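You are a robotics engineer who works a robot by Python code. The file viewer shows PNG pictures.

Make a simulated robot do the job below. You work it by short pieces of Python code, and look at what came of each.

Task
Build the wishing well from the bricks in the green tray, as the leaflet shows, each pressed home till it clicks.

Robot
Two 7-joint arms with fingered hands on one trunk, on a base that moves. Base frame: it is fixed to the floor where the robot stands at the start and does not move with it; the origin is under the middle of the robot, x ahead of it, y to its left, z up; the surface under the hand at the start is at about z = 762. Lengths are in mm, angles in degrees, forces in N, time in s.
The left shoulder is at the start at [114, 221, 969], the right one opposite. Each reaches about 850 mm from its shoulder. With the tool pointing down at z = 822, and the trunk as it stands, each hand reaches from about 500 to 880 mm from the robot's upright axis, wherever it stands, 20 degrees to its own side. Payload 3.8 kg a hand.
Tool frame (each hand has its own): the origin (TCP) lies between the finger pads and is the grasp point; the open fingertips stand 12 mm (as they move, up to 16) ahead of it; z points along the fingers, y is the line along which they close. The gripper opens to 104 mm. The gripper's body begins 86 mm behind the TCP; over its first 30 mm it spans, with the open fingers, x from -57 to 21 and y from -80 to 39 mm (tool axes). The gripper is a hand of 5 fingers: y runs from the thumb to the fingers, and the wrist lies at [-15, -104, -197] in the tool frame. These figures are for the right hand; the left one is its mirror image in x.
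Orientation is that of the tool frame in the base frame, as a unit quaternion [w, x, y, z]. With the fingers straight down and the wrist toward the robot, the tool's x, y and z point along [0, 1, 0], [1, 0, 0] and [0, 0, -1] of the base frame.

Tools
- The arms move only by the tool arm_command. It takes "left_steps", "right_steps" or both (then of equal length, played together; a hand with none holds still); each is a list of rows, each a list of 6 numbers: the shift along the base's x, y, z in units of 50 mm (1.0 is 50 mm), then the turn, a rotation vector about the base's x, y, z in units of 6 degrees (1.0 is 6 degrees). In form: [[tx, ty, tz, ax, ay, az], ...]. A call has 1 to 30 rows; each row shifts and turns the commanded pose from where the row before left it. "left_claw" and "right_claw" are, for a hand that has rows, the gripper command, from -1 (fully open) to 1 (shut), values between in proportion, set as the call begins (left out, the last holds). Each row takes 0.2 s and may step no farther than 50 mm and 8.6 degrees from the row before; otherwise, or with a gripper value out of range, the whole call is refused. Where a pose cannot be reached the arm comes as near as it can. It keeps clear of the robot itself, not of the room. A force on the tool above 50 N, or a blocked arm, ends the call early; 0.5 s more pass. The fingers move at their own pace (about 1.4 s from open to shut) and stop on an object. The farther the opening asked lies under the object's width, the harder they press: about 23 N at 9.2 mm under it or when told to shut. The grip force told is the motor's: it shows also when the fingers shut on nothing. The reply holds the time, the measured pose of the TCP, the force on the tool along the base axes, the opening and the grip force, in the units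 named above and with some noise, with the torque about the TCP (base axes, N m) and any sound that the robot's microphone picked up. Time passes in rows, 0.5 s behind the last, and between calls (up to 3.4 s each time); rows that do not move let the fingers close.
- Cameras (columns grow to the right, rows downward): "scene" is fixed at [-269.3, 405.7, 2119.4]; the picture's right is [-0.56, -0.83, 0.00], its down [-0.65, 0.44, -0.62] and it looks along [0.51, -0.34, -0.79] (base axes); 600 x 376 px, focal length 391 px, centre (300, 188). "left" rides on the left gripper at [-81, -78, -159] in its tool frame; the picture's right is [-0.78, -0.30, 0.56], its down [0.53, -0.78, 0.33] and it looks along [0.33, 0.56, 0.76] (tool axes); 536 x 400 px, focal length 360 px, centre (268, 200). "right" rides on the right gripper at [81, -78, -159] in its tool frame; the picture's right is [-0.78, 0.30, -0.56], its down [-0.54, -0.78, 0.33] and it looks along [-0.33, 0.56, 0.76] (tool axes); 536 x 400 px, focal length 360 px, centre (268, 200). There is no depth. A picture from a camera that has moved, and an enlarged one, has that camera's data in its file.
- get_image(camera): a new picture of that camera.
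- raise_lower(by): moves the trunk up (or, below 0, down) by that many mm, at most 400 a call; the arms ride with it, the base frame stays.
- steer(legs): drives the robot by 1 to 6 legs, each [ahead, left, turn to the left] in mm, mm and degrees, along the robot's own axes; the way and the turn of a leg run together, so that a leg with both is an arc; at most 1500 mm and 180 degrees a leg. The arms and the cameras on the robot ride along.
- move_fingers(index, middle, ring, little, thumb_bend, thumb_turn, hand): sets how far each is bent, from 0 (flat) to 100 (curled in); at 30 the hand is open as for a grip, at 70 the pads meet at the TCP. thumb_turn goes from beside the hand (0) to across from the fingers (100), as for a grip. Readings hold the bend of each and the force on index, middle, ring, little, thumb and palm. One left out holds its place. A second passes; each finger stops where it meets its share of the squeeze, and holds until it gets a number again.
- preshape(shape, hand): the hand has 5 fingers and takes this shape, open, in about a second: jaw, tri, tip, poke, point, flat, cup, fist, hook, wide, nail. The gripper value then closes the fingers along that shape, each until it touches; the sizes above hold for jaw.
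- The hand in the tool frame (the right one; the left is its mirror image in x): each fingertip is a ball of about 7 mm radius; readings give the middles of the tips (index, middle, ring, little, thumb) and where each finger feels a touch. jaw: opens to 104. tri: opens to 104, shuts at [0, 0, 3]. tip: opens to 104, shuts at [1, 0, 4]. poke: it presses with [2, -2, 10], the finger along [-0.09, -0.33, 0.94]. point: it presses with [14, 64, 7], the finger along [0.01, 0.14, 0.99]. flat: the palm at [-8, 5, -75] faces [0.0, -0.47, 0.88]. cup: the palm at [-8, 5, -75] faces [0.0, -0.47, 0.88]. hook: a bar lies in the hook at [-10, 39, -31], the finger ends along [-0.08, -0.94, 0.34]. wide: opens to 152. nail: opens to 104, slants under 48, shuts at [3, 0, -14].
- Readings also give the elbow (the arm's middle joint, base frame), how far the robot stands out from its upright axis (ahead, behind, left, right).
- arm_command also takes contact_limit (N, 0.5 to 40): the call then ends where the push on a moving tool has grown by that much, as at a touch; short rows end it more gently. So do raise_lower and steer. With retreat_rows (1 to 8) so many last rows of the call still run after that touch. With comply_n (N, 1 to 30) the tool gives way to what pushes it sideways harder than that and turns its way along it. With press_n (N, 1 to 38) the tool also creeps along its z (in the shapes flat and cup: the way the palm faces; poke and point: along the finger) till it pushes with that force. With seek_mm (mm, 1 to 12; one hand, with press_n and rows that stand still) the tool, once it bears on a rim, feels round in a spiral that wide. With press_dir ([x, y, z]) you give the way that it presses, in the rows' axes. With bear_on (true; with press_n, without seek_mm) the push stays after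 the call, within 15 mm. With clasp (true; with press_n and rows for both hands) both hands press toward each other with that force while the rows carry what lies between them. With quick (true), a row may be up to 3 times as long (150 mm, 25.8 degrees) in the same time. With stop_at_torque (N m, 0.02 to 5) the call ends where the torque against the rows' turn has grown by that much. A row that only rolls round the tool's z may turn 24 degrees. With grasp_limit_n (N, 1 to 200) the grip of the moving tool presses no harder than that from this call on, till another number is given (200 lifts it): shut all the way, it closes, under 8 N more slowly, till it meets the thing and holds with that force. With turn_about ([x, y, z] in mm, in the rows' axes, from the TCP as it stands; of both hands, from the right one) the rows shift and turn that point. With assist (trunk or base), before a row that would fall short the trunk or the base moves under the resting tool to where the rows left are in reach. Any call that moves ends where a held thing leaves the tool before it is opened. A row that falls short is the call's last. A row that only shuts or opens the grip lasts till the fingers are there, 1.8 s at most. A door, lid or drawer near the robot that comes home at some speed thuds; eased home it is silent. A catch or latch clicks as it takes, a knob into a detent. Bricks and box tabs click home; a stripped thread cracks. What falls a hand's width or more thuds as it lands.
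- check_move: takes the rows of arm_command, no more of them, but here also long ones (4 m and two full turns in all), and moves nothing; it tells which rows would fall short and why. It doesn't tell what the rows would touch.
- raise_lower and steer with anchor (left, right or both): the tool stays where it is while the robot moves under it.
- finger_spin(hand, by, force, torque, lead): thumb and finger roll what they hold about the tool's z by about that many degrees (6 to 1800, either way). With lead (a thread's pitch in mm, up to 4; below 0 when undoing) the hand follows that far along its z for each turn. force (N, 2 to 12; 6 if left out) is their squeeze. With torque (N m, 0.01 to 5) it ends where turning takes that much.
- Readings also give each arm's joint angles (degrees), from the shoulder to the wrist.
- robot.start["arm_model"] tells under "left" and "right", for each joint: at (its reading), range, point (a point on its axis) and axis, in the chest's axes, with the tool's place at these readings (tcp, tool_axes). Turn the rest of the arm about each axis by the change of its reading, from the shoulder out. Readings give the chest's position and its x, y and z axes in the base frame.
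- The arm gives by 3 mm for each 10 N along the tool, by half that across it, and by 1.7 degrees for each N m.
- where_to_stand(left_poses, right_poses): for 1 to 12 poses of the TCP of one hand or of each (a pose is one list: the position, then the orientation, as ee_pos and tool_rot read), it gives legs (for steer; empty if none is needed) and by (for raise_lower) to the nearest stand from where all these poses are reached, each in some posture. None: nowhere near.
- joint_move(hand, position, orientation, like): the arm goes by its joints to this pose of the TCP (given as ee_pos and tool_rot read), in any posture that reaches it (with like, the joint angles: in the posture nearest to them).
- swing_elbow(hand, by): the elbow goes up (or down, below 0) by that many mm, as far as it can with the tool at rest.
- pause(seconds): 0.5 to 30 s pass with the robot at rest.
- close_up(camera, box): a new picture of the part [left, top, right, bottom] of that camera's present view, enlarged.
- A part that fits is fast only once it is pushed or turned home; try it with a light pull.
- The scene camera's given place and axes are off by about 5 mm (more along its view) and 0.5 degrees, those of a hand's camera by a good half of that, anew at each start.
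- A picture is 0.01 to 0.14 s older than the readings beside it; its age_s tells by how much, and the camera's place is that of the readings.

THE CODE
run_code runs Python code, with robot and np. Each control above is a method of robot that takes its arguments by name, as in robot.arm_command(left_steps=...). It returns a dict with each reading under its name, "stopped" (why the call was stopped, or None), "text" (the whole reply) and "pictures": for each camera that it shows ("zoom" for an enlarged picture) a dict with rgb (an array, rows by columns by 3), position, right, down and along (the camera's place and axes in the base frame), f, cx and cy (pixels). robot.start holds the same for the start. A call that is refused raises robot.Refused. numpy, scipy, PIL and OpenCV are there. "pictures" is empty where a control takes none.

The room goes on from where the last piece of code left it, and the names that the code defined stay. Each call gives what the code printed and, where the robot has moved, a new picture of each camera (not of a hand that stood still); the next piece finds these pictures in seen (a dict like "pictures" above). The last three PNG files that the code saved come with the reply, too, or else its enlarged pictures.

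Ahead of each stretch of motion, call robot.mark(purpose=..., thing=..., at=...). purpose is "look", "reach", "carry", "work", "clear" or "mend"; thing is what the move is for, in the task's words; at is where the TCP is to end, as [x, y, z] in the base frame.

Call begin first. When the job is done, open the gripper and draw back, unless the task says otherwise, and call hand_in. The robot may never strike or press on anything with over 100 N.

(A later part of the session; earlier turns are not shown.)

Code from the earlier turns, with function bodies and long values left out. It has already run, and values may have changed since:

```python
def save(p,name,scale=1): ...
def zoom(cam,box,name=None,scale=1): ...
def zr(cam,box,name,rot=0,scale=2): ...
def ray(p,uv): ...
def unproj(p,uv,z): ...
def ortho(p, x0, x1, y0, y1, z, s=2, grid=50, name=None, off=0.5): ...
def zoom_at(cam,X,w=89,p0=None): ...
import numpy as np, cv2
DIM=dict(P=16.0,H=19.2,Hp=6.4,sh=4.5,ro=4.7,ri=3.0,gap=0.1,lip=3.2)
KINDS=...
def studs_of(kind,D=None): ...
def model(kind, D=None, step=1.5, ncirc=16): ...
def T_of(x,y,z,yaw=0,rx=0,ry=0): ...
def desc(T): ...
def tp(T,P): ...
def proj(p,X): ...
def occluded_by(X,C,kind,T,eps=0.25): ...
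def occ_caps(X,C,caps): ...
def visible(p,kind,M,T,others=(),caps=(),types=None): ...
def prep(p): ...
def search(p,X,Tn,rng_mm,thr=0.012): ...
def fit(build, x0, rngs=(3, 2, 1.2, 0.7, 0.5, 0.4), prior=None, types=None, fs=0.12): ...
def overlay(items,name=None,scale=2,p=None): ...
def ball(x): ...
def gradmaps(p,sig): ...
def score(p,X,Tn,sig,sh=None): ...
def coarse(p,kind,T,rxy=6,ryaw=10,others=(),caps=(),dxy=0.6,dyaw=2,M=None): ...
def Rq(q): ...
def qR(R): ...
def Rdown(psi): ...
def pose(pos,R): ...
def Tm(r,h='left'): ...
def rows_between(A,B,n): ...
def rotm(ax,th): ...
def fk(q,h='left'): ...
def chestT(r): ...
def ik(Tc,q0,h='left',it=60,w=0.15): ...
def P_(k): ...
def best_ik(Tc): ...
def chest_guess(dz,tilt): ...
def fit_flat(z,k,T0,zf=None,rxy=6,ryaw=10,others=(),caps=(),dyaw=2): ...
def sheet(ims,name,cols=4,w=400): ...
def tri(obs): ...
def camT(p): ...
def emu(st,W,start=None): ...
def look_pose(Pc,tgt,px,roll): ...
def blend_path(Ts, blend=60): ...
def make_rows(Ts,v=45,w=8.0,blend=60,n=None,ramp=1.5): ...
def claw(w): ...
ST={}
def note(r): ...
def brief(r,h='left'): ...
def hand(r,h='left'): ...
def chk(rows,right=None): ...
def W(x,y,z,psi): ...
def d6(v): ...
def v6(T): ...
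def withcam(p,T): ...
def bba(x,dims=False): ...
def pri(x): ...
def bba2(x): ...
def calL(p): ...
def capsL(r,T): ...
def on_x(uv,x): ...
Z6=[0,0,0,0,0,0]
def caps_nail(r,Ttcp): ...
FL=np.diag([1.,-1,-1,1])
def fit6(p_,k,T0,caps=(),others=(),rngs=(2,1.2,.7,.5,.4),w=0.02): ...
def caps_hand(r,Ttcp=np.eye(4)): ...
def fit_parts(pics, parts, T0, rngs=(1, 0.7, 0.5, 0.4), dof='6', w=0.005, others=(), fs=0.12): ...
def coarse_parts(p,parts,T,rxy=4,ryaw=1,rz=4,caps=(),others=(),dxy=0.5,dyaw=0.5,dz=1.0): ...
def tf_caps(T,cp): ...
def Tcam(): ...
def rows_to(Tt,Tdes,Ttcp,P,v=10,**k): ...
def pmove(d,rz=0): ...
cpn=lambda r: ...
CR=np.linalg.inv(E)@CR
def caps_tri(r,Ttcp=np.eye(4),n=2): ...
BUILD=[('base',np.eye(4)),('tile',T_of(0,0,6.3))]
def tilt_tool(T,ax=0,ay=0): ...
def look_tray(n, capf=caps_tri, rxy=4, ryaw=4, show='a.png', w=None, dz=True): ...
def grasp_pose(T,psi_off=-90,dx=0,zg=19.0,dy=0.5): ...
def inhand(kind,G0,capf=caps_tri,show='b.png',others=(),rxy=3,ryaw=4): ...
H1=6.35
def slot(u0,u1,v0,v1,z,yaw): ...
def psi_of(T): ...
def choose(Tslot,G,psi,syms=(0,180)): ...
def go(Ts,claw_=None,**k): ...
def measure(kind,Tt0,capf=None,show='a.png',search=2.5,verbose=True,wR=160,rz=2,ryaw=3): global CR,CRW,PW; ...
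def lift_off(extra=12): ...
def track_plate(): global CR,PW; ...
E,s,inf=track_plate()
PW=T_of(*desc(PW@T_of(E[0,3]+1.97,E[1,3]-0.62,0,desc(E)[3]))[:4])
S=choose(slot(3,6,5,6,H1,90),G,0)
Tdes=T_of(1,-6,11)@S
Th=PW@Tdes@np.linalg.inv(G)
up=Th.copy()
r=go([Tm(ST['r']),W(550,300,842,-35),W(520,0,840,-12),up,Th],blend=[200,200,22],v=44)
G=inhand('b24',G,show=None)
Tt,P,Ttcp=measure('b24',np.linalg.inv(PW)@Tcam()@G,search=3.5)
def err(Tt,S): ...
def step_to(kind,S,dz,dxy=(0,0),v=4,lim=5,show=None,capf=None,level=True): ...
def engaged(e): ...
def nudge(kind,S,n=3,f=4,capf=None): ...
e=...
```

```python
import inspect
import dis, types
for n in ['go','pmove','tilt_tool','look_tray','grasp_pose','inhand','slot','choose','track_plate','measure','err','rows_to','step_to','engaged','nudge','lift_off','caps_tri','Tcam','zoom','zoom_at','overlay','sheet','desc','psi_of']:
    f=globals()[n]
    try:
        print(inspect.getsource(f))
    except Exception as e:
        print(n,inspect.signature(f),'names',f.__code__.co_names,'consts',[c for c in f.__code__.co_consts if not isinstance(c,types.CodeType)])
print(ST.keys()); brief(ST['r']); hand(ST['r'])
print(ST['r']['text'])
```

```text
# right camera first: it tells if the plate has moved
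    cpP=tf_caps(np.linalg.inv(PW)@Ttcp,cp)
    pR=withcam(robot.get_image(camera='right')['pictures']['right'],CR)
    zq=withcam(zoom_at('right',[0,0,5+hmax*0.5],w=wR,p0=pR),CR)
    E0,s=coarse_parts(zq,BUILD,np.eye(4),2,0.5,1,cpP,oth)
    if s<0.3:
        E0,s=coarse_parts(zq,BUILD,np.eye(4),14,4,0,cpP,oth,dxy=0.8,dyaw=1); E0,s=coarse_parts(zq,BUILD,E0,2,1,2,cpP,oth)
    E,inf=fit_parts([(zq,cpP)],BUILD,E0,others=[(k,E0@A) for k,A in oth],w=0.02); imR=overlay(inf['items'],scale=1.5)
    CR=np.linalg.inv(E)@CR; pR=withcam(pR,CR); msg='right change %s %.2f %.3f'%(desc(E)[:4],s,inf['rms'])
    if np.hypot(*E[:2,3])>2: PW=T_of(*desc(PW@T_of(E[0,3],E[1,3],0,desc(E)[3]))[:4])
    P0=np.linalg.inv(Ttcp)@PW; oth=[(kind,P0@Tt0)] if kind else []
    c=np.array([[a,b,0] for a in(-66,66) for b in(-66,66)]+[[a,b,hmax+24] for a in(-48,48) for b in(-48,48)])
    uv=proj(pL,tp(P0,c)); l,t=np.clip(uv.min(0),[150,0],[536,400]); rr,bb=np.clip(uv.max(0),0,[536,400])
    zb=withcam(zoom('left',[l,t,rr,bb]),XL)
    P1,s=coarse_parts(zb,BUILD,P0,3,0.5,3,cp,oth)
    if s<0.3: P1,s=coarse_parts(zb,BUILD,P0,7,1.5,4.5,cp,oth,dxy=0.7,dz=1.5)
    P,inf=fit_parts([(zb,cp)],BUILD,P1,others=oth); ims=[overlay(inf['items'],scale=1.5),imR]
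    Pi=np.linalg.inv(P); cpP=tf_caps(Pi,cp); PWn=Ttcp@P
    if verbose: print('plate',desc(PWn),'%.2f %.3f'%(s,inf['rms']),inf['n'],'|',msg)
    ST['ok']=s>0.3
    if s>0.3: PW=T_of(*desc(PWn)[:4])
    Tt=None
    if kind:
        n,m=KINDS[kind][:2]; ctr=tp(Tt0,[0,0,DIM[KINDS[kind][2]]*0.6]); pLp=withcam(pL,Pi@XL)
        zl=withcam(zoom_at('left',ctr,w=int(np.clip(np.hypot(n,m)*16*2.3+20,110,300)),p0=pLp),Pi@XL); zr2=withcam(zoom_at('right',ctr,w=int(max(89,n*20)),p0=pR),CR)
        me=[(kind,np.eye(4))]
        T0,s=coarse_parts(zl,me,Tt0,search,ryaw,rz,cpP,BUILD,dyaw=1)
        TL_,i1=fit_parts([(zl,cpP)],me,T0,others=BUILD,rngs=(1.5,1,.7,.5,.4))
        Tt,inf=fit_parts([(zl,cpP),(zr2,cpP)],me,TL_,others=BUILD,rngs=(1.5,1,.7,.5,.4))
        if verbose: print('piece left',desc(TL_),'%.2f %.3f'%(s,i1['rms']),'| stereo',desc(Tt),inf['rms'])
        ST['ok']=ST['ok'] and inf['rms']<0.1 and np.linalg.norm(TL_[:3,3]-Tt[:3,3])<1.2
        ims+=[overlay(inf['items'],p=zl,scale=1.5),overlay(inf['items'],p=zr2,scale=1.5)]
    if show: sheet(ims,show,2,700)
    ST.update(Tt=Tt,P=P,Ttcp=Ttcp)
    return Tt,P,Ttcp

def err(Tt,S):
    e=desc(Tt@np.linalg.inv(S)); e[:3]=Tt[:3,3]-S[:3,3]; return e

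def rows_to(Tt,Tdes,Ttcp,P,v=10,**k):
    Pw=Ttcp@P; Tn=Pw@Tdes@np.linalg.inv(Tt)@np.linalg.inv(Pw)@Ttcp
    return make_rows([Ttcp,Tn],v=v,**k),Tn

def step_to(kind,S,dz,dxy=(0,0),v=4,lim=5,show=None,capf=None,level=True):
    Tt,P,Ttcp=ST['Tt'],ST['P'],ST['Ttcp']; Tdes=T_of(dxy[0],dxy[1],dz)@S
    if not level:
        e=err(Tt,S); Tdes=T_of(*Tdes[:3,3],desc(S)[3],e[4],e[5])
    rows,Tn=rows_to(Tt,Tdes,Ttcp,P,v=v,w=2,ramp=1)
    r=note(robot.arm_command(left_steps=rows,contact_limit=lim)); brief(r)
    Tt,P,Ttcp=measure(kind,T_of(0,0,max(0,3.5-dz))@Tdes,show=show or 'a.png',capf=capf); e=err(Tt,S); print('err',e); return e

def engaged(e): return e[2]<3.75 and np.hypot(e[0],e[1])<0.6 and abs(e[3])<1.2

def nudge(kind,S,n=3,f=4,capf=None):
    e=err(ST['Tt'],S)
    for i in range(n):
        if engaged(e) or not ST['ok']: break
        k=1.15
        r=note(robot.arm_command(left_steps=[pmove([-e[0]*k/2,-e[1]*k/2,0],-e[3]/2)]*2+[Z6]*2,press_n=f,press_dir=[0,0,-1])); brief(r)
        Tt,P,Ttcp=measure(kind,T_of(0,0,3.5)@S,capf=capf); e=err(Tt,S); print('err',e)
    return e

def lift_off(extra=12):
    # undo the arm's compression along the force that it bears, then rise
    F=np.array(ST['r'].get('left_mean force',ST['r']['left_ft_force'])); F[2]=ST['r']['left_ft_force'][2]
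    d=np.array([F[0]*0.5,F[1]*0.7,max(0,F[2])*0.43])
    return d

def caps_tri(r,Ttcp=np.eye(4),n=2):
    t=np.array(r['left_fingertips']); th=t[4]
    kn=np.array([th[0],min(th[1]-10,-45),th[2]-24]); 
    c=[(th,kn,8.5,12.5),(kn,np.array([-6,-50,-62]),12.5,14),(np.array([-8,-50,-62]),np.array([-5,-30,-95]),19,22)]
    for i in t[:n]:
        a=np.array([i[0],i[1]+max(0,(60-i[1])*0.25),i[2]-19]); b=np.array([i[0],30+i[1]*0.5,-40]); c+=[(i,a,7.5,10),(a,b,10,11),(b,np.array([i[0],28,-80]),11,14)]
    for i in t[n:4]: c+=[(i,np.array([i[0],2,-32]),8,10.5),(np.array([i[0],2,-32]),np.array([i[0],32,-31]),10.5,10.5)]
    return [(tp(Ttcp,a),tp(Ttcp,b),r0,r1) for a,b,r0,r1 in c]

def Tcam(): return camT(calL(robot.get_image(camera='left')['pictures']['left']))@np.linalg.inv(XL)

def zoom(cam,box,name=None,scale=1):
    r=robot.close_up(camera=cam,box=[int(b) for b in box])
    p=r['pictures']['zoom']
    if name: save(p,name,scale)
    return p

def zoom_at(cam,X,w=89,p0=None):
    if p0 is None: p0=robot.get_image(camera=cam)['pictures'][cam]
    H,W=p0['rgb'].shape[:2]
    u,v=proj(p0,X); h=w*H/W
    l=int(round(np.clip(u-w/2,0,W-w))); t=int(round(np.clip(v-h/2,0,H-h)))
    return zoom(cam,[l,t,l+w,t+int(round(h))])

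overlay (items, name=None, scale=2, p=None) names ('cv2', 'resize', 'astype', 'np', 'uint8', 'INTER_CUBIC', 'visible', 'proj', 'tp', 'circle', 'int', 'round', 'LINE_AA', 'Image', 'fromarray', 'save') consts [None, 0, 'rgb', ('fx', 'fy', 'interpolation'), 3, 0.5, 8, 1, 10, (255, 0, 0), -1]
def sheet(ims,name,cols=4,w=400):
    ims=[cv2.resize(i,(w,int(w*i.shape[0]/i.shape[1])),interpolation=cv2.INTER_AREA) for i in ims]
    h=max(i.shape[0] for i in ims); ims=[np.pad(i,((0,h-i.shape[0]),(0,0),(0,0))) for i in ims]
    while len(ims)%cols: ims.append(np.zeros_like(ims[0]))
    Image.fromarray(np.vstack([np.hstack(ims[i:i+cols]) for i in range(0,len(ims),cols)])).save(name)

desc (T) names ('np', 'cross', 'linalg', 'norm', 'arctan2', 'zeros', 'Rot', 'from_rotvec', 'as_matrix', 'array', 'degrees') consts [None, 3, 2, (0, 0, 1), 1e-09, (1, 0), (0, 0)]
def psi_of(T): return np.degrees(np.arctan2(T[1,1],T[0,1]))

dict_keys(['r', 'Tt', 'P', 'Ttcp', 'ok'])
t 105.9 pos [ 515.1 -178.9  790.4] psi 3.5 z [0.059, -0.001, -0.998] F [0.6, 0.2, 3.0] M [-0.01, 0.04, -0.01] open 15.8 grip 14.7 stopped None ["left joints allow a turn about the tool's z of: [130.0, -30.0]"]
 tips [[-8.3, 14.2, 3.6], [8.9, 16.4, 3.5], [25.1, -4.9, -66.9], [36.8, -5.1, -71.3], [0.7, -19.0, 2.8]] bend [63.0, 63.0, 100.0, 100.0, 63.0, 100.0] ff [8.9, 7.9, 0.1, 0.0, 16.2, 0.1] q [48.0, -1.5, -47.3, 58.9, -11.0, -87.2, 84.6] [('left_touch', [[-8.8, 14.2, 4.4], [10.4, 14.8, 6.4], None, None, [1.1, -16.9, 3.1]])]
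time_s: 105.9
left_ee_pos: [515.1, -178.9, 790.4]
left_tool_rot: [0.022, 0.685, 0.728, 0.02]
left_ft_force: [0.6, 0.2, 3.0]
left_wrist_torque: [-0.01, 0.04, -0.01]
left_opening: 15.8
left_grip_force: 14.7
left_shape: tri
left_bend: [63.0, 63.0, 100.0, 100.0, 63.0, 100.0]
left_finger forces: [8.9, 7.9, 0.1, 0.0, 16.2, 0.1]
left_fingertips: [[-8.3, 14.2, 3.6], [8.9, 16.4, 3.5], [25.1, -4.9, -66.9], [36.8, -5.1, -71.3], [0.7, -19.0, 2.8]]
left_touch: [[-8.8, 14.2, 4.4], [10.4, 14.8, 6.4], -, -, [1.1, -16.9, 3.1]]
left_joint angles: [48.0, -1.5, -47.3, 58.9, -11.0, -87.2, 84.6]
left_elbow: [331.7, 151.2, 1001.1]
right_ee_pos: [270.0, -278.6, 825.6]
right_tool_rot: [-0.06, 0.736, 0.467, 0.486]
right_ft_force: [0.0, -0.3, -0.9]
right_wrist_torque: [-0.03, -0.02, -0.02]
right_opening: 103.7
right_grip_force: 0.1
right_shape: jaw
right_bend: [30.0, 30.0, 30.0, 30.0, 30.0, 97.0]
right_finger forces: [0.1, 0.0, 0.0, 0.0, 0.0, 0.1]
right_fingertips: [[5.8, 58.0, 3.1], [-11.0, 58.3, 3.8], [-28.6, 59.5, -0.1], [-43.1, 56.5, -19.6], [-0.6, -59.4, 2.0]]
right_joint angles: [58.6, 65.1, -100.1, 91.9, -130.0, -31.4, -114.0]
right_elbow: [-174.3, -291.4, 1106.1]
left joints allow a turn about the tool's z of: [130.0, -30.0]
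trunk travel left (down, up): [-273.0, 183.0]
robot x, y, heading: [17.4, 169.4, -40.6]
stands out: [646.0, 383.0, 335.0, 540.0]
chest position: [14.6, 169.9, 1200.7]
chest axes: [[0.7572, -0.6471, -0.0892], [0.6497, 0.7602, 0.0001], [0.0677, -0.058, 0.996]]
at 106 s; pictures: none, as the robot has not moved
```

```python
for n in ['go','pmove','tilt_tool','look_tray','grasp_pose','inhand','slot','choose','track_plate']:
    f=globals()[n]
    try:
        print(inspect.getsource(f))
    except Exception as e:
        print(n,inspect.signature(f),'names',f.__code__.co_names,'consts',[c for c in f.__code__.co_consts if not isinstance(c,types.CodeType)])
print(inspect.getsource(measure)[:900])
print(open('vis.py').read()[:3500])
print(DIM,KINDS)
print('G',desc(G), G.round(2)); print('S',desc(S))
```

```text
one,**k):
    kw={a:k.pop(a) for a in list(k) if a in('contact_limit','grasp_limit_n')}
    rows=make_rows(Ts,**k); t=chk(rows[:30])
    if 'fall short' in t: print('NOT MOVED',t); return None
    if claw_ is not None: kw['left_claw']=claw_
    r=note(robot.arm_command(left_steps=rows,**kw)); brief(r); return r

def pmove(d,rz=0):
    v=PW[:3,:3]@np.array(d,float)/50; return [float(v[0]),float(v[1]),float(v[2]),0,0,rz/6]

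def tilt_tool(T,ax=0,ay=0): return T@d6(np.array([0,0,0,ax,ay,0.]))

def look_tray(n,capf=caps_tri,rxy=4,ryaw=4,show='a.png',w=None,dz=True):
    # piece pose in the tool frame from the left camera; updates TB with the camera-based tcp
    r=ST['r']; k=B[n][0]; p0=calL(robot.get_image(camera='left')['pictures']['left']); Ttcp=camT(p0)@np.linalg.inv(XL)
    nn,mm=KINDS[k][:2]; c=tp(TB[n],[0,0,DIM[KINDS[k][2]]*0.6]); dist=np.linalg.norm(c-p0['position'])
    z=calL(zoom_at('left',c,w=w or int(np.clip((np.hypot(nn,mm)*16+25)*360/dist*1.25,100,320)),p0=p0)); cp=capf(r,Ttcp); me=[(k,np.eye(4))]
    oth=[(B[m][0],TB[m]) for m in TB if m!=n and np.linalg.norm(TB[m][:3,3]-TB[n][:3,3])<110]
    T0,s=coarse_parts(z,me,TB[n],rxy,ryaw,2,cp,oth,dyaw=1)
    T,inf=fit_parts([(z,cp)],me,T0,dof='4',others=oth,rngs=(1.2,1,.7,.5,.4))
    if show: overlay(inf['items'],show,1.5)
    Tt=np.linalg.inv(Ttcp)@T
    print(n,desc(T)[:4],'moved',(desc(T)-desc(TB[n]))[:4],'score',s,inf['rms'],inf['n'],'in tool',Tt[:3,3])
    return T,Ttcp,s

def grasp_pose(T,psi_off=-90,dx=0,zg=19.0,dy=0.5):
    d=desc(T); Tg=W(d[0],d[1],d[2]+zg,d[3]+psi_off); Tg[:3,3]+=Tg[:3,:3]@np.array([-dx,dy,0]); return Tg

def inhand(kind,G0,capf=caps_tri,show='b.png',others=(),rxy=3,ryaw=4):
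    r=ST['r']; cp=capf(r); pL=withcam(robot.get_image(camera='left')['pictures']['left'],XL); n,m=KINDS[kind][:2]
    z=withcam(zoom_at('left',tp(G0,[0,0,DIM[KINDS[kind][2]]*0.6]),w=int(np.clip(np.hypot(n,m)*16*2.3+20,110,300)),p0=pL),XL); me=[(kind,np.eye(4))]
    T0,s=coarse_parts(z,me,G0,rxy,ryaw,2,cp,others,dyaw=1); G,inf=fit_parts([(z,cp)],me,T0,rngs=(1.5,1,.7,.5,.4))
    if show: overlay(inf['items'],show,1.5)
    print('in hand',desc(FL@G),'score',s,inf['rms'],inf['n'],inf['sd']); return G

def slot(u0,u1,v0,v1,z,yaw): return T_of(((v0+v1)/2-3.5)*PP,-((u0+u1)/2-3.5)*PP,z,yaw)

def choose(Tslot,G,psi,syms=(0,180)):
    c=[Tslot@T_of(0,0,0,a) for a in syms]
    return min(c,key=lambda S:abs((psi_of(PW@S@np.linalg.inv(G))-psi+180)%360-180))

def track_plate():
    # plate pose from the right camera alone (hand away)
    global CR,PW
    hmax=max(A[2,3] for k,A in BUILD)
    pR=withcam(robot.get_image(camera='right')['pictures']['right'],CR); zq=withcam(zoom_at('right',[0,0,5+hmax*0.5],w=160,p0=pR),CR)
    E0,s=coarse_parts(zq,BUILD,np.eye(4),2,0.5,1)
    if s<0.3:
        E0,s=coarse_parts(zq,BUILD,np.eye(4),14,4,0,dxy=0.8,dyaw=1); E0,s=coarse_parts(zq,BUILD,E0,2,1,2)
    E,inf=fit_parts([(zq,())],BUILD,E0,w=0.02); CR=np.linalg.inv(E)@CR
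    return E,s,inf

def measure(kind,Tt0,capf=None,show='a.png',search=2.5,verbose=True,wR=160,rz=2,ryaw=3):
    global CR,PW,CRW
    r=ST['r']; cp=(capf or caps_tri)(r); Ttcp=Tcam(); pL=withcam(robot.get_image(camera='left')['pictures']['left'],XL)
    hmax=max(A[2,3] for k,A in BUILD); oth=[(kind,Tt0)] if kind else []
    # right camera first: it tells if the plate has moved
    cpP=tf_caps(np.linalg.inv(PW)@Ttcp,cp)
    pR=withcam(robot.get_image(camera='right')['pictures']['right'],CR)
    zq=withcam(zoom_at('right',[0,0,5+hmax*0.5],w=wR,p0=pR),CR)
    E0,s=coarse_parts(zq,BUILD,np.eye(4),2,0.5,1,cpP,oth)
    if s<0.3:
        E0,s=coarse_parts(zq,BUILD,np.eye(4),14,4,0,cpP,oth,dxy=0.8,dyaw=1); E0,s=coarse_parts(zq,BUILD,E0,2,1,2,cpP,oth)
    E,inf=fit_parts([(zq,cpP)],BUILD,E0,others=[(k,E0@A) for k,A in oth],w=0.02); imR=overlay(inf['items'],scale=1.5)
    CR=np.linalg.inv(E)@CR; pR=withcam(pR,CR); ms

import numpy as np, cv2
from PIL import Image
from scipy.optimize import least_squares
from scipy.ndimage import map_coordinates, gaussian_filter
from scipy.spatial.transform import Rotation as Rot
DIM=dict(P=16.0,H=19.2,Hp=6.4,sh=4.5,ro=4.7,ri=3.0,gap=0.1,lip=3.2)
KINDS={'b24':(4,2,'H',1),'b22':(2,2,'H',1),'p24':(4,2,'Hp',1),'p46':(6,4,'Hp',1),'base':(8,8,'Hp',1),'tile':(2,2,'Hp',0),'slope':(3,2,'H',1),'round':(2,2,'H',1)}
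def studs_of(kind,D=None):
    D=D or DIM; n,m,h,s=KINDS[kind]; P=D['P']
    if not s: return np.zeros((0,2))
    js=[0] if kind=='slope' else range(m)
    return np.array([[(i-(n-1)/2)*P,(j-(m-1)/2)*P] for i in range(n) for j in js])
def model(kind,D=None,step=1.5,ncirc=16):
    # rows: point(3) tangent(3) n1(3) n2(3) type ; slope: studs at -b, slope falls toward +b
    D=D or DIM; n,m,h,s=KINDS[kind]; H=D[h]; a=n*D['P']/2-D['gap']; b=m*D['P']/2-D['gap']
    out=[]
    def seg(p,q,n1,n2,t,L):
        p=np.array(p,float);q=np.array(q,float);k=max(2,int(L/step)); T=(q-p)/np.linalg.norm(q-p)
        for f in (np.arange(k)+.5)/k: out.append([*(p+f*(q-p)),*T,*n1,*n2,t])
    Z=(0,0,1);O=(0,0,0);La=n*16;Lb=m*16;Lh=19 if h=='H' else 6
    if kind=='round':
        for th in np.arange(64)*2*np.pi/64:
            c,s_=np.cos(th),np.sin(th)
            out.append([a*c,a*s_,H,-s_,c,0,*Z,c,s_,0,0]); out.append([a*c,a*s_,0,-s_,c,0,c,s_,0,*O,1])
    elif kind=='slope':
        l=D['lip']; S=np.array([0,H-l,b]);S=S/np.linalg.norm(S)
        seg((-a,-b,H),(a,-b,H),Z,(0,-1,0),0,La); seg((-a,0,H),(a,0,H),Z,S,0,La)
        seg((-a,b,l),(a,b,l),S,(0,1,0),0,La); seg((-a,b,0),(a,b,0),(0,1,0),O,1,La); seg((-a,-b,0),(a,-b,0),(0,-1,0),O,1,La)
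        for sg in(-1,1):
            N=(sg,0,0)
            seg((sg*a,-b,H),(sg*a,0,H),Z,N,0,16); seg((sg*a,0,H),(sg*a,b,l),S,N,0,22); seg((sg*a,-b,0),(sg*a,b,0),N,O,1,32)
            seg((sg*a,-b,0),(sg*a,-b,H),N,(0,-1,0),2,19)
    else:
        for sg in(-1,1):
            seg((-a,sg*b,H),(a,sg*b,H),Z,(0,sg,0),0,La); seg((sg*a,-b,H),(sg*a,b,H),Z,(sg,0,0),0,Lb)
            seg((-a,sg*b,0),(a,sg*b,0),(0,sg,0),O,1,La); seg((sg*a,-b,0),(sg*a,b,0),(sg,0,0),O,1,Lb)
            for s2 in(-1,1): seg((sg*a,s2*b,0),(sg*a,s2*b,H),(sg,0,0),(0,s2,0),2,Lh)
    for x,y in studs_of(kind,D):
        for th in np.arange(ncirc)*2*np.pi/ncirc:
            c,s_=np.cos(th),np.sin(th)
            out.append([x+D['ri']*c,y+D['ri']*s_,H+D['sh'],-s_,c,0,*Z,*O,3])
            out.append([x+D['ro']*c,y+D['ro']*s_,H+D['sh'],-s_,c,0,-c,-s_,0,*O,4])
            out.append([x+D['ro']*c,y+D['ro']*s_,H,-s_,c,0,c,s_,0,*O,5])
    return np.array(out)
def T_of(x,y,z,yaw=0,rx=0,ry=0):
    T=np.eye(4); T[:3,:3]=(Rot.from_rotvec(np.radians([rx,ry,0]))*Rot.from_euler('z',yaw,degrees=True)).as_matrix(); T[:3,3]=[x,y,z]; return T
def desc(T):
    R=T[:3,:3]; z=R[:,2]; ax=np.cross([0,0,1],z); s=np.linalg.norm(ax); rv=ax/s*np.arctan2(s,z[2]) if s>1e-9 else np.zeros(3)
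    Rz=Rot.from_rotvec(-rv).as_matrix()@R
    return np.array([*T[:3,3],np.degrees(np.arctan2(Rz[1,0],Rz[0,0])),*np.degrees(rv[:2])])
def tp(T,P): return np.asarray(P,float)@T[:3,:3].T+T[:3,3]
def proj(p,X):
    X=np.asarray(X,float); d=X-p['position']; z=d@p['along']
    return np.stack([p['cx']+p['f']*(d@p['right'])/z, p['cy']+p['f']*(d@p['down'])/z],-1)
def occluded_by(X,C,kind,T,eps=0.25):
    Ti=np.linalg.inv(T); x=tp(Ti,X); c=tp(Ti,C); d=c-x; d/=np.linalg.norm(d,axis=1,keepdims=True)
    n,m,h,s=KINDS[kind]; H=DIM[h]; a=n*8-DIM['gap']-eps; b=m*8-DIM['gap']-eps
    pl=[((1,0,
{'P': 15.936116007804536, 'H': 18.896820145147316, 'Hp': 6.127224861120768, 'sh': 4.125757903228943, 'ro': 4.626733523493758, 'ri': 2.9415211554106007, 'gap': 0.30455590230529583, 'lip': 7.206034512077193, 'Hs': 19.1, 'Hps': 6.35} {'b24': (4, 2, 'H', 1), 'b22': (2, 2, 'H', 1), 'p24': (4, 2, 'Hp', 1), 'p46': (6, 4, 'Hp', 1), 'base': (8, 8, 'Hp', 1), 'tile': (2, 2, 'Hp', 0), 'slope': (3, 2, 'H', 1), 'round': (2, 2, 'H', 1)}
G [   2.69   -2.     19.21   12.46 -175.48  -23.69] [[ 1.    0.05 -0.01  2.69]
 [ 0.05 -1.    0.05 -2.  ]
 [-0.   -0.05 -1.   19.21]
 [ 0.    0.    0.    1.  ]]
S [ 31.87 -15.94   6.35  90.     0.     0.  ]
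at 106 s; pictures: none, as the robot has not moved
```

```python
Tt,P,Ttcp=measure('b24',T_of(0,0,4)@S); print(err(Tt,S),ST['ok'])
for c,n in (('scene','b.png'),('right','c.png')):
    save(robot.get_image(camera=c)['pictures'][c],n,2)
```

```text
plate [ 482.06 -160.73  760.91    0.64    0.04   -0.19] 0.54 0.066 606 | right change [ 0.  0. -0. -0.] 0.53 0.104
piece left [ 32.65 -16.22  10.35  90.04   0.04   0.53] 0.48 0.069 | stereo [ 32.66 -16.23  10.36  89.99   0.07   0.57] 0.075
[ 0.78 -0.29  4.01 -0.01  0.07  0.57] True
at 106 s; pictures: a.png, b.png, c.png
```

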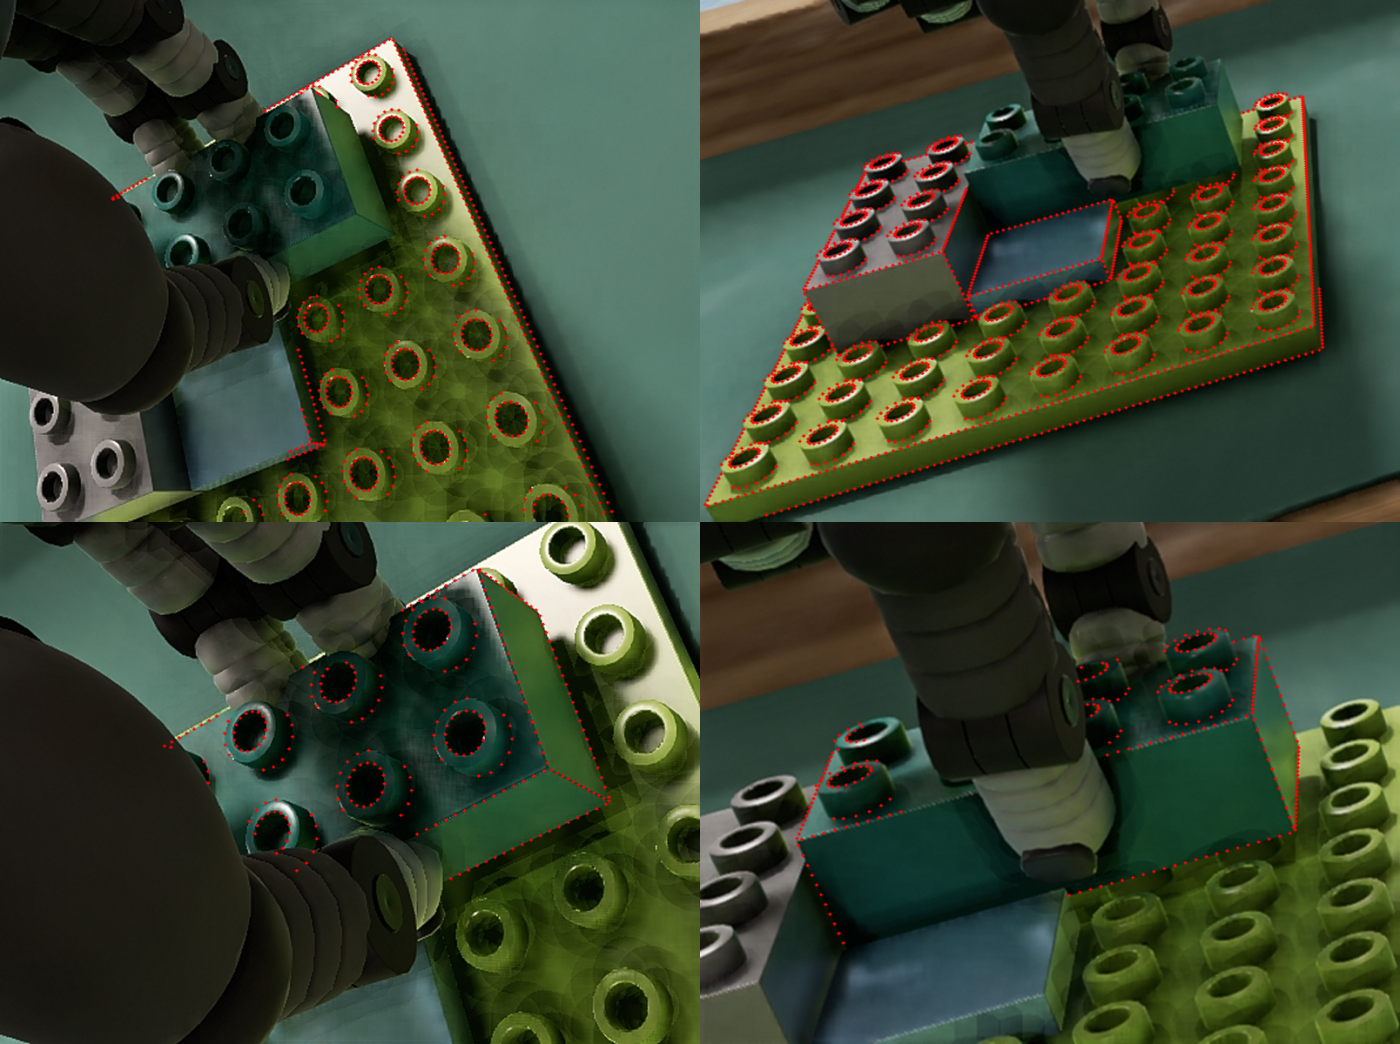

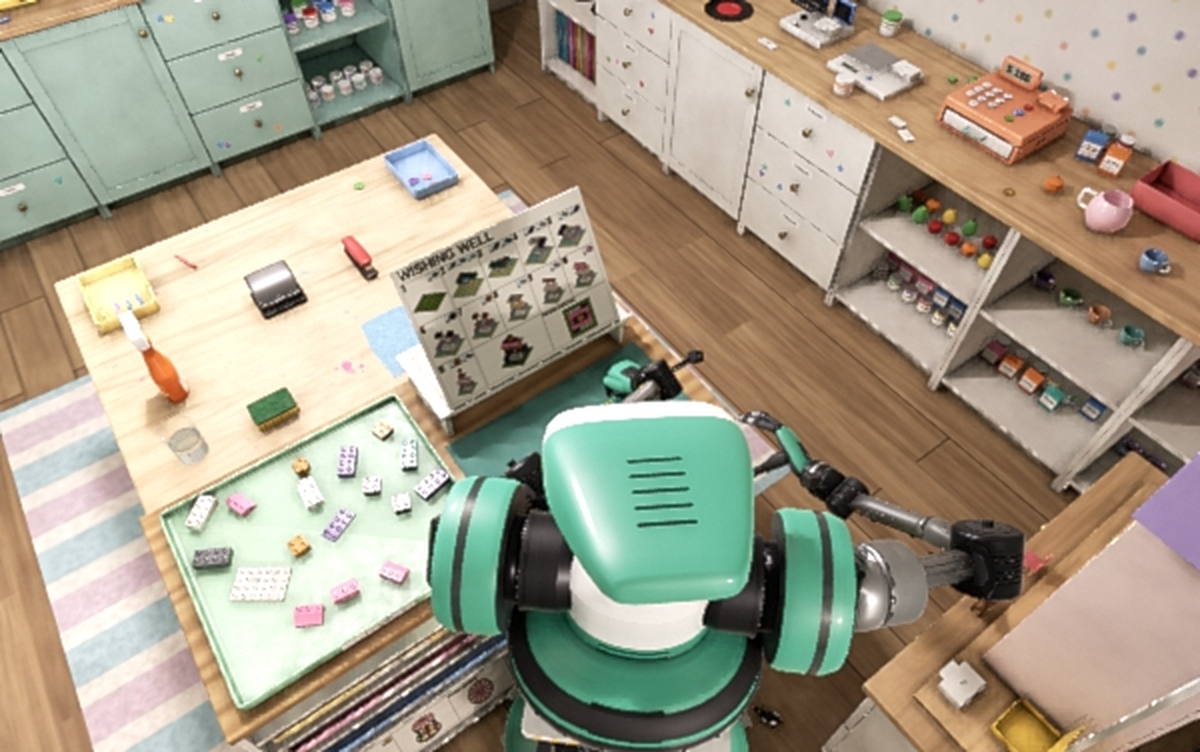

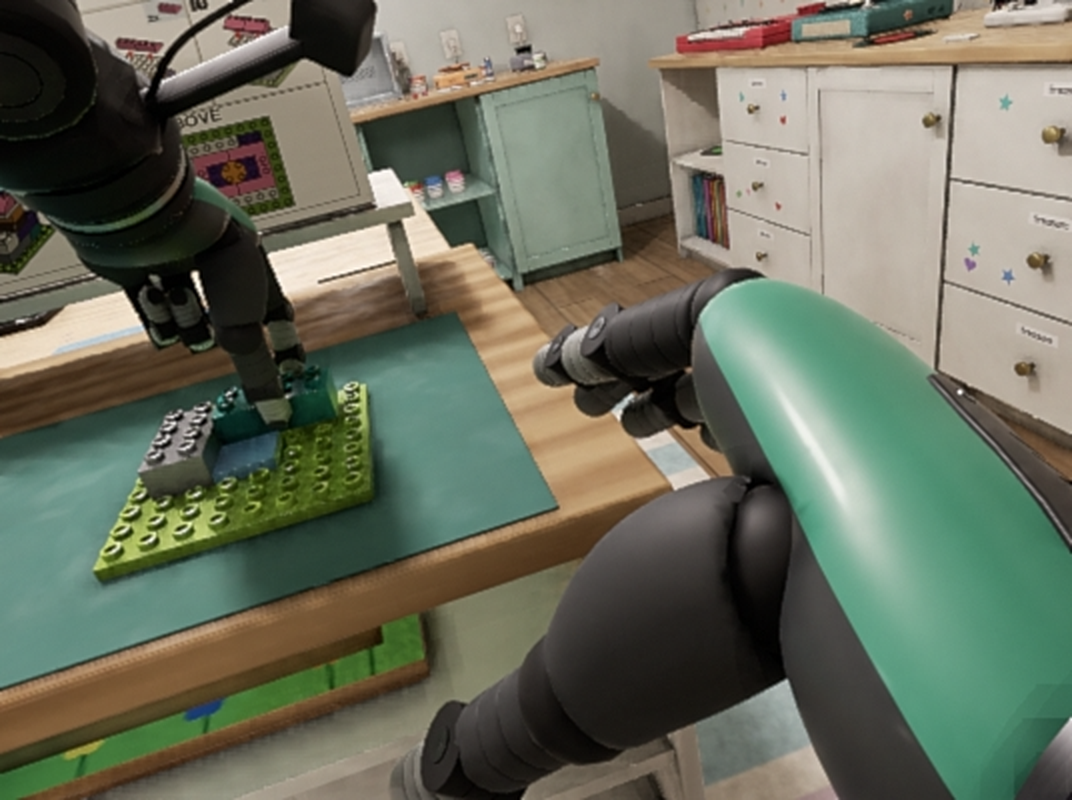

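```python
robot.mark(purpose='work',thing='teal 2x4 brick',at=[514.3,-178.6,786.5])
e=nudge('b24',S); print(engaged(e)); hand(ST['r'])
```

```text
t 106.9 pos [ 514.9 -178.2  790.4] psi 3.5 z [0.06, -0.004, -0.998] F [1.17, -0.35, 3.11] M [0.0, -0.06, 0.01] open 15.9 grip 14.8 stopped None ["left joints allow a turn about the tool's z of: [140.0, -30.0]"]
plate [ 481.64 -159.9   760.55    0.61   -0.06   -0.  ] 0.54 0.066 617 | right change [ 0.21 -0.2   0.24 -0.07] 0.54 0.105
piece left [ 31.82 -15.91   9.78  90.18   0.15   0.08] 0.49 0.068 | stereo [ 31.83 -15.91   9.74  90.14   0.08   0.11] 0.075
err [-0.04  0.03  3.39  0.14  0.08  0.11]
True
 tips [[-8.3, 14.2, 3.6], [8.9, 16.4, 3.5], [25.1, -4.9, -66.9], [36.8, -5.1, -71.3], [0.7, -19.0, 2.8]] bend [63.0, 63.0, 100.0, 100.0, 63.0, 100.0] ff [9.4, 8.4, 0.0, 0.0, 16.5, 0.0] q [47.8, -1.5, -47.4, 59.0, -11.1, -87.2, 84.7] [('left_touch', [[-9.0, 14.3, 4.0], [8.3, 15.0, 7.0], None, None, [-0.5, -16.8, 3.1]])]
at 107 s; pictures: scene, a.png
```

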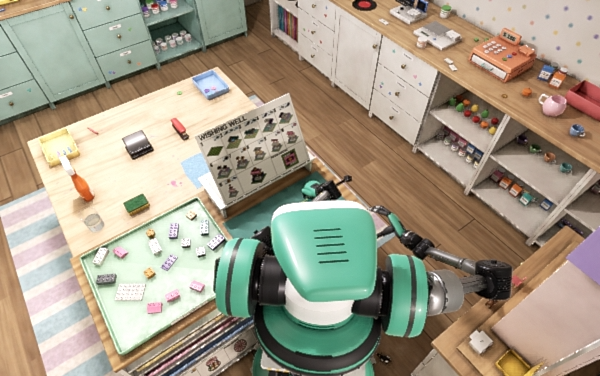

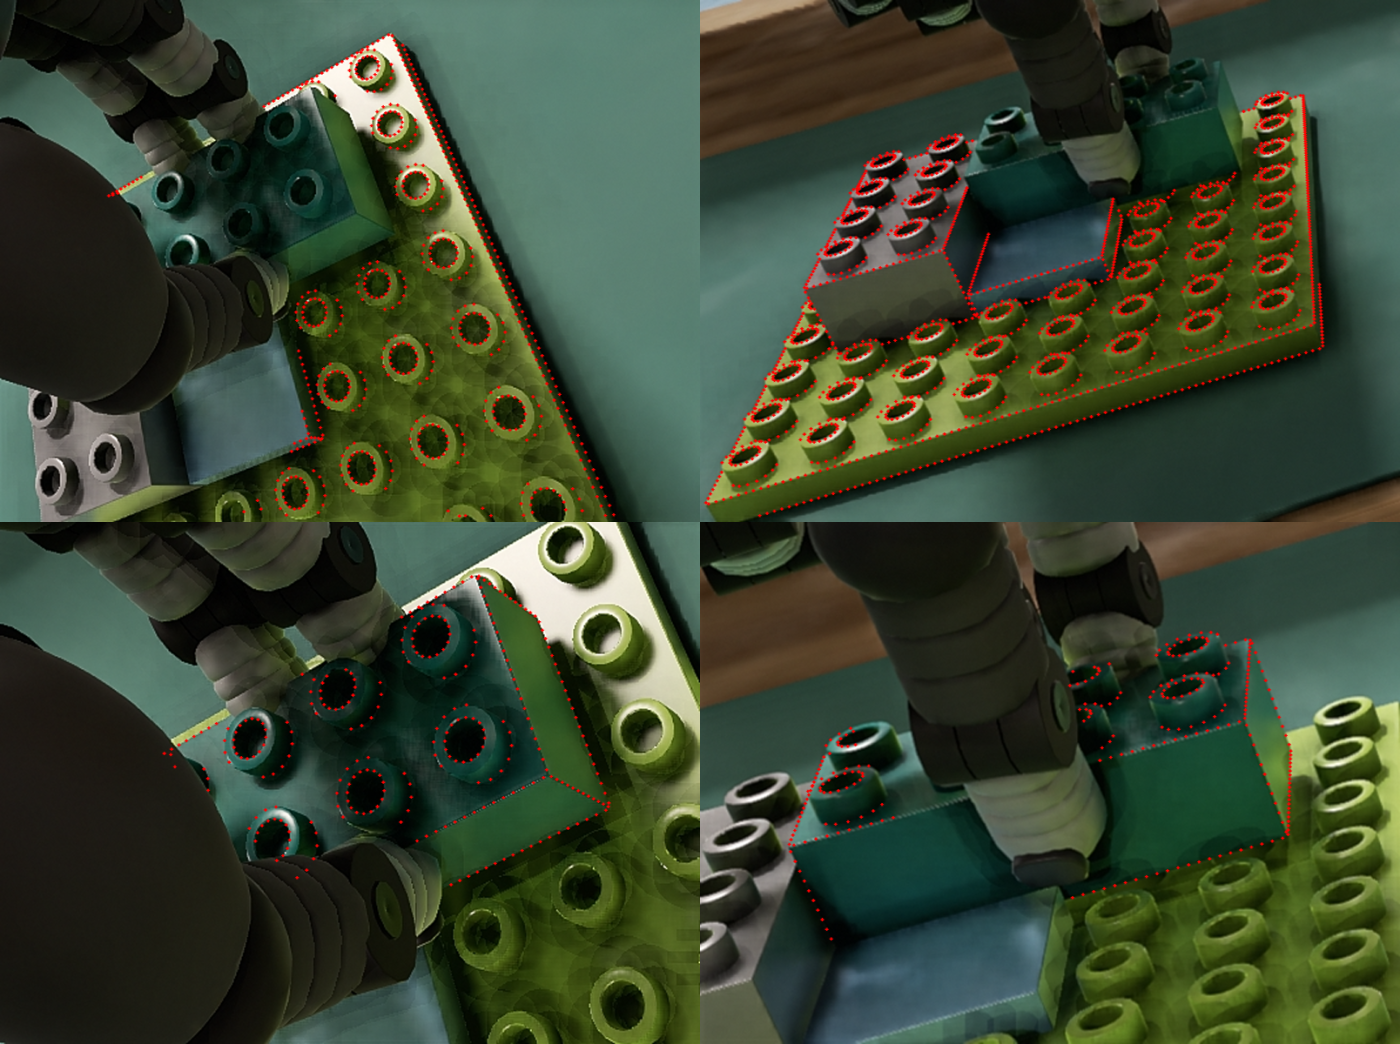

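```python
r=note(robot.arm_command(left_steps=[Z6]*8,press_n=28,press_dir=[0,0,-1])); brief(r); hand(r)
Tt,P,Ttcp=measure('b24',T_of(0,0,1)@S); e=err(Tt,S); print('err',e)
```

```text
t 108.7 pos [ 512.3 -180.6  788.1] psi 3.6 z [0.063, -0.009, -0.998] F [0.21, 2.25, 22.02] M [0.06, 0.2, 0.12] open 16.8 grip 14.8 stopped None ["left joints allow a turn about the tool's z of: [130.0, -20.0]"]
 tips [[-8.2, 16.0, 4.3], [9.4, 17.0, 4.1], [25.1, -4.9, -66.9], [36.8, -5.1, -71.3], [2.0, -17.4, 2.9]] bend [63.0, 62.0, 100.0, 100.0, 63.0, 100.0] ff [11.0, 9.7, 0.0, 0.0, 29.9, 0.0] q [47.9, -2.0, -47.2, 57.5, -11.5, -85.9, 85.2] [('left_touch', [[-9.3, 15.1, 3.5], [10.1, 15.0, 8.2], None, None, [2.2, -18.1, 6.4]])]
plate [ 482.13 -159.53  760.21    0.52   -0.04    0.03] 0.52 0.064 600 | right change [ 1.82 -1.37 -1.67 -0.02] 0.45 0.105
piece left [ 31.84 -15.88   8.62  90.12   1.73   0.05] 0.45 0.070 | stereo [ 31.8  -15.9    8.64  90.08   1.65   0.14] 0.079
err [-0.07  0.03  2.29  0.08  1.65  0.14]
at 109 s; pictures: scene, a.png
```

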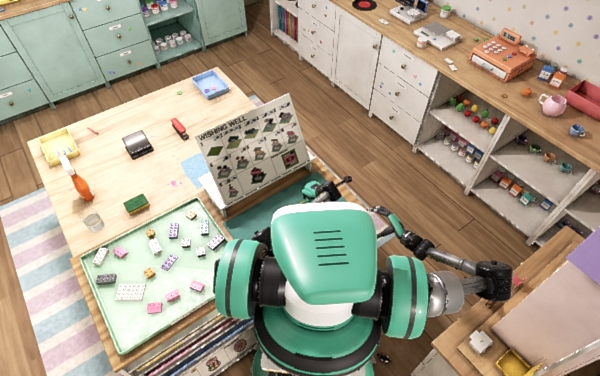

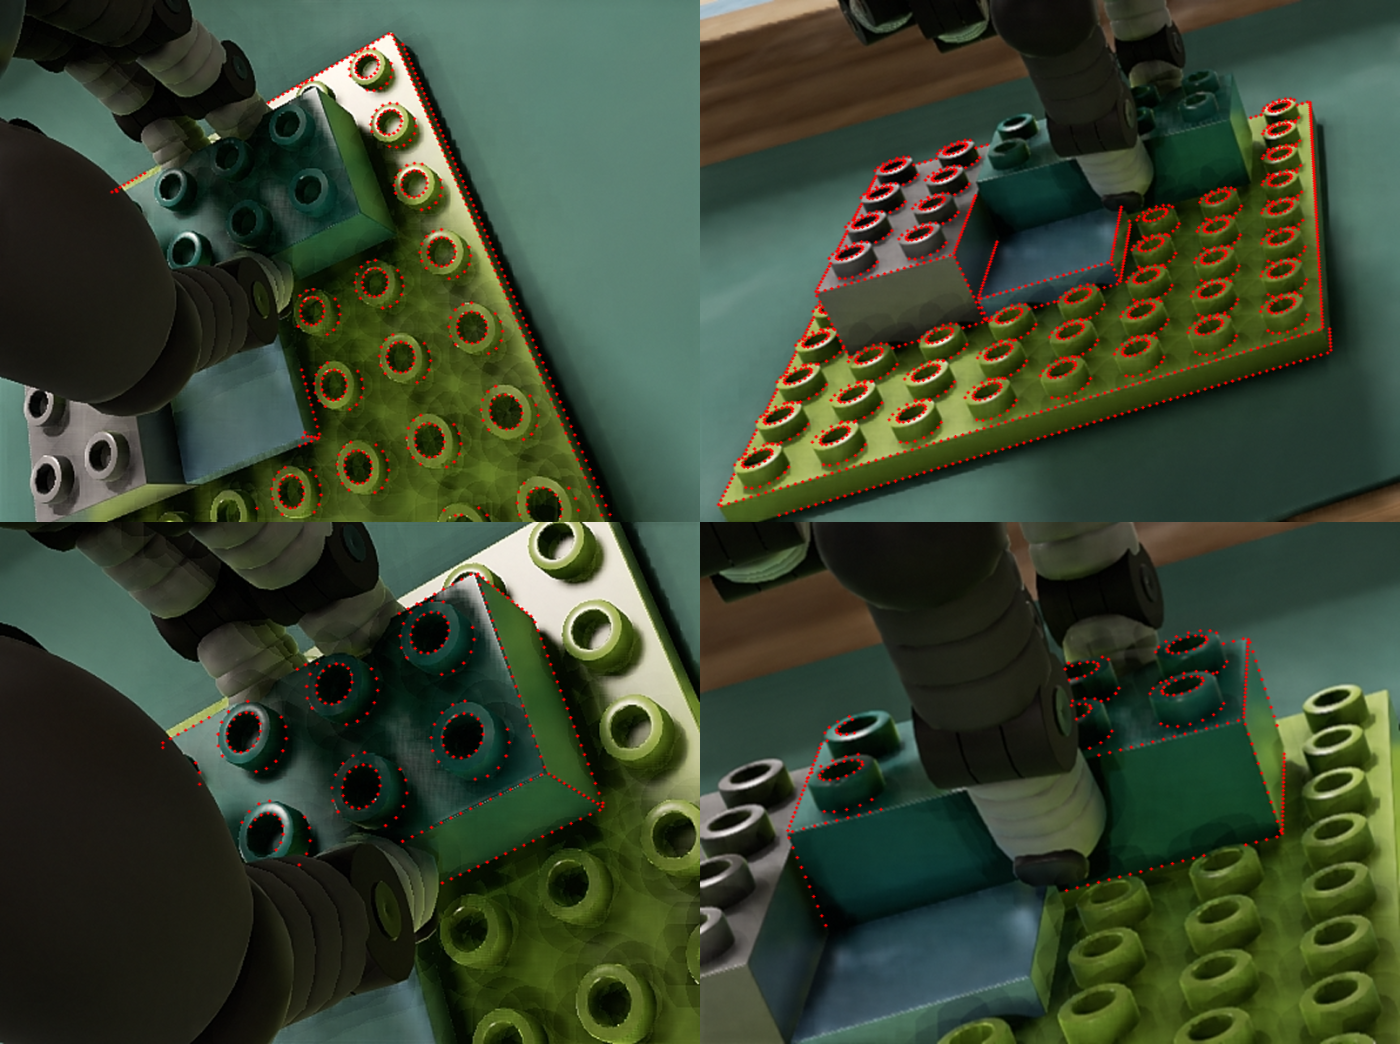

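```python
def release_up(Tend,w=44,kz=0.62,wait=1,v=14):
    # unload the arm while the fingers open, then rise to Tend
    r=ST['r']; T=Tm(r); F=np.array(r['left_ft_force']); d=np.array([F[0]*0.5,F[1]*0.6,max(0,F[2])*kz])
    T1=T.copy(); T1[2,3]+=min(16,Tend[2,3]-T[2,3])
    rows=[[float(x) for x in d/50]+[0,0,0]]+[Z6]*wait+make_rows([T,T1,Tend],v=v,blend=5,ramp=1)
    r=note(robot.arm_command(left_steps=rows,left_claw=claw(w))); brief(r); return r
def over(S,kind,clear,psi,dx=0,dy=0):
    # TCP pose with the shut tips `clear` mm over the studs of the piece in slot S
    c=tp(PW@S,[0,0,DIM[KINDS[kind][2]]+4.2]); T=W(c[0],c[1],c[2]+11+clear,psi); T[:3,3]+=T[:3,:3]@np.array([-dx,-dy,0]); return T
robot.mark(purpose='work',thing='teal 2x4 brick',at=[514,-176,800])
psi=desc(PW)[3]
r=release_up(over(S,'b24',13,psi,dx=2))
Tt,P,Ttcp=measure('b24',T_of(0,0,2.3)@S); e=err(Tt,S); print('err',e,desc(FL@np.linalg.inv(Ttcp)@PW@Tt))
```

```text
t 110.0 pos [ 516.7 -172.1  814.7] psi 0.5 z [-0.007, 0.004, -1.0] F [0.8, -0.3, -1.2] M [0.04, 0.01, -0.02] open 43.2 grip 0.0 stopped None ["left joints allow a turn about the tool's z of: [130.0, -40.0]"]
plate [ 479.32 -157.18  761.21    0.42   -0.12    0.07] 0.55 0.067 831 | right change [-3.05  3.95  1.35 -0.16] 0.50 0.103
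piece left [ 31.8  -15.95   8.72  89.94   1.64  -0.1 ] 0.47 0.066 | stereo [ 31.78 -15.93   8.65  89.97   1.58   0.06] 0.079
err [-0.1   0.    2.3  -0.03  1.58  0.06] [ -2.15   3.55 -45.12  -0.16  -0.44  -1.29]
at 110 s; pictures: scene, left, a.png
```

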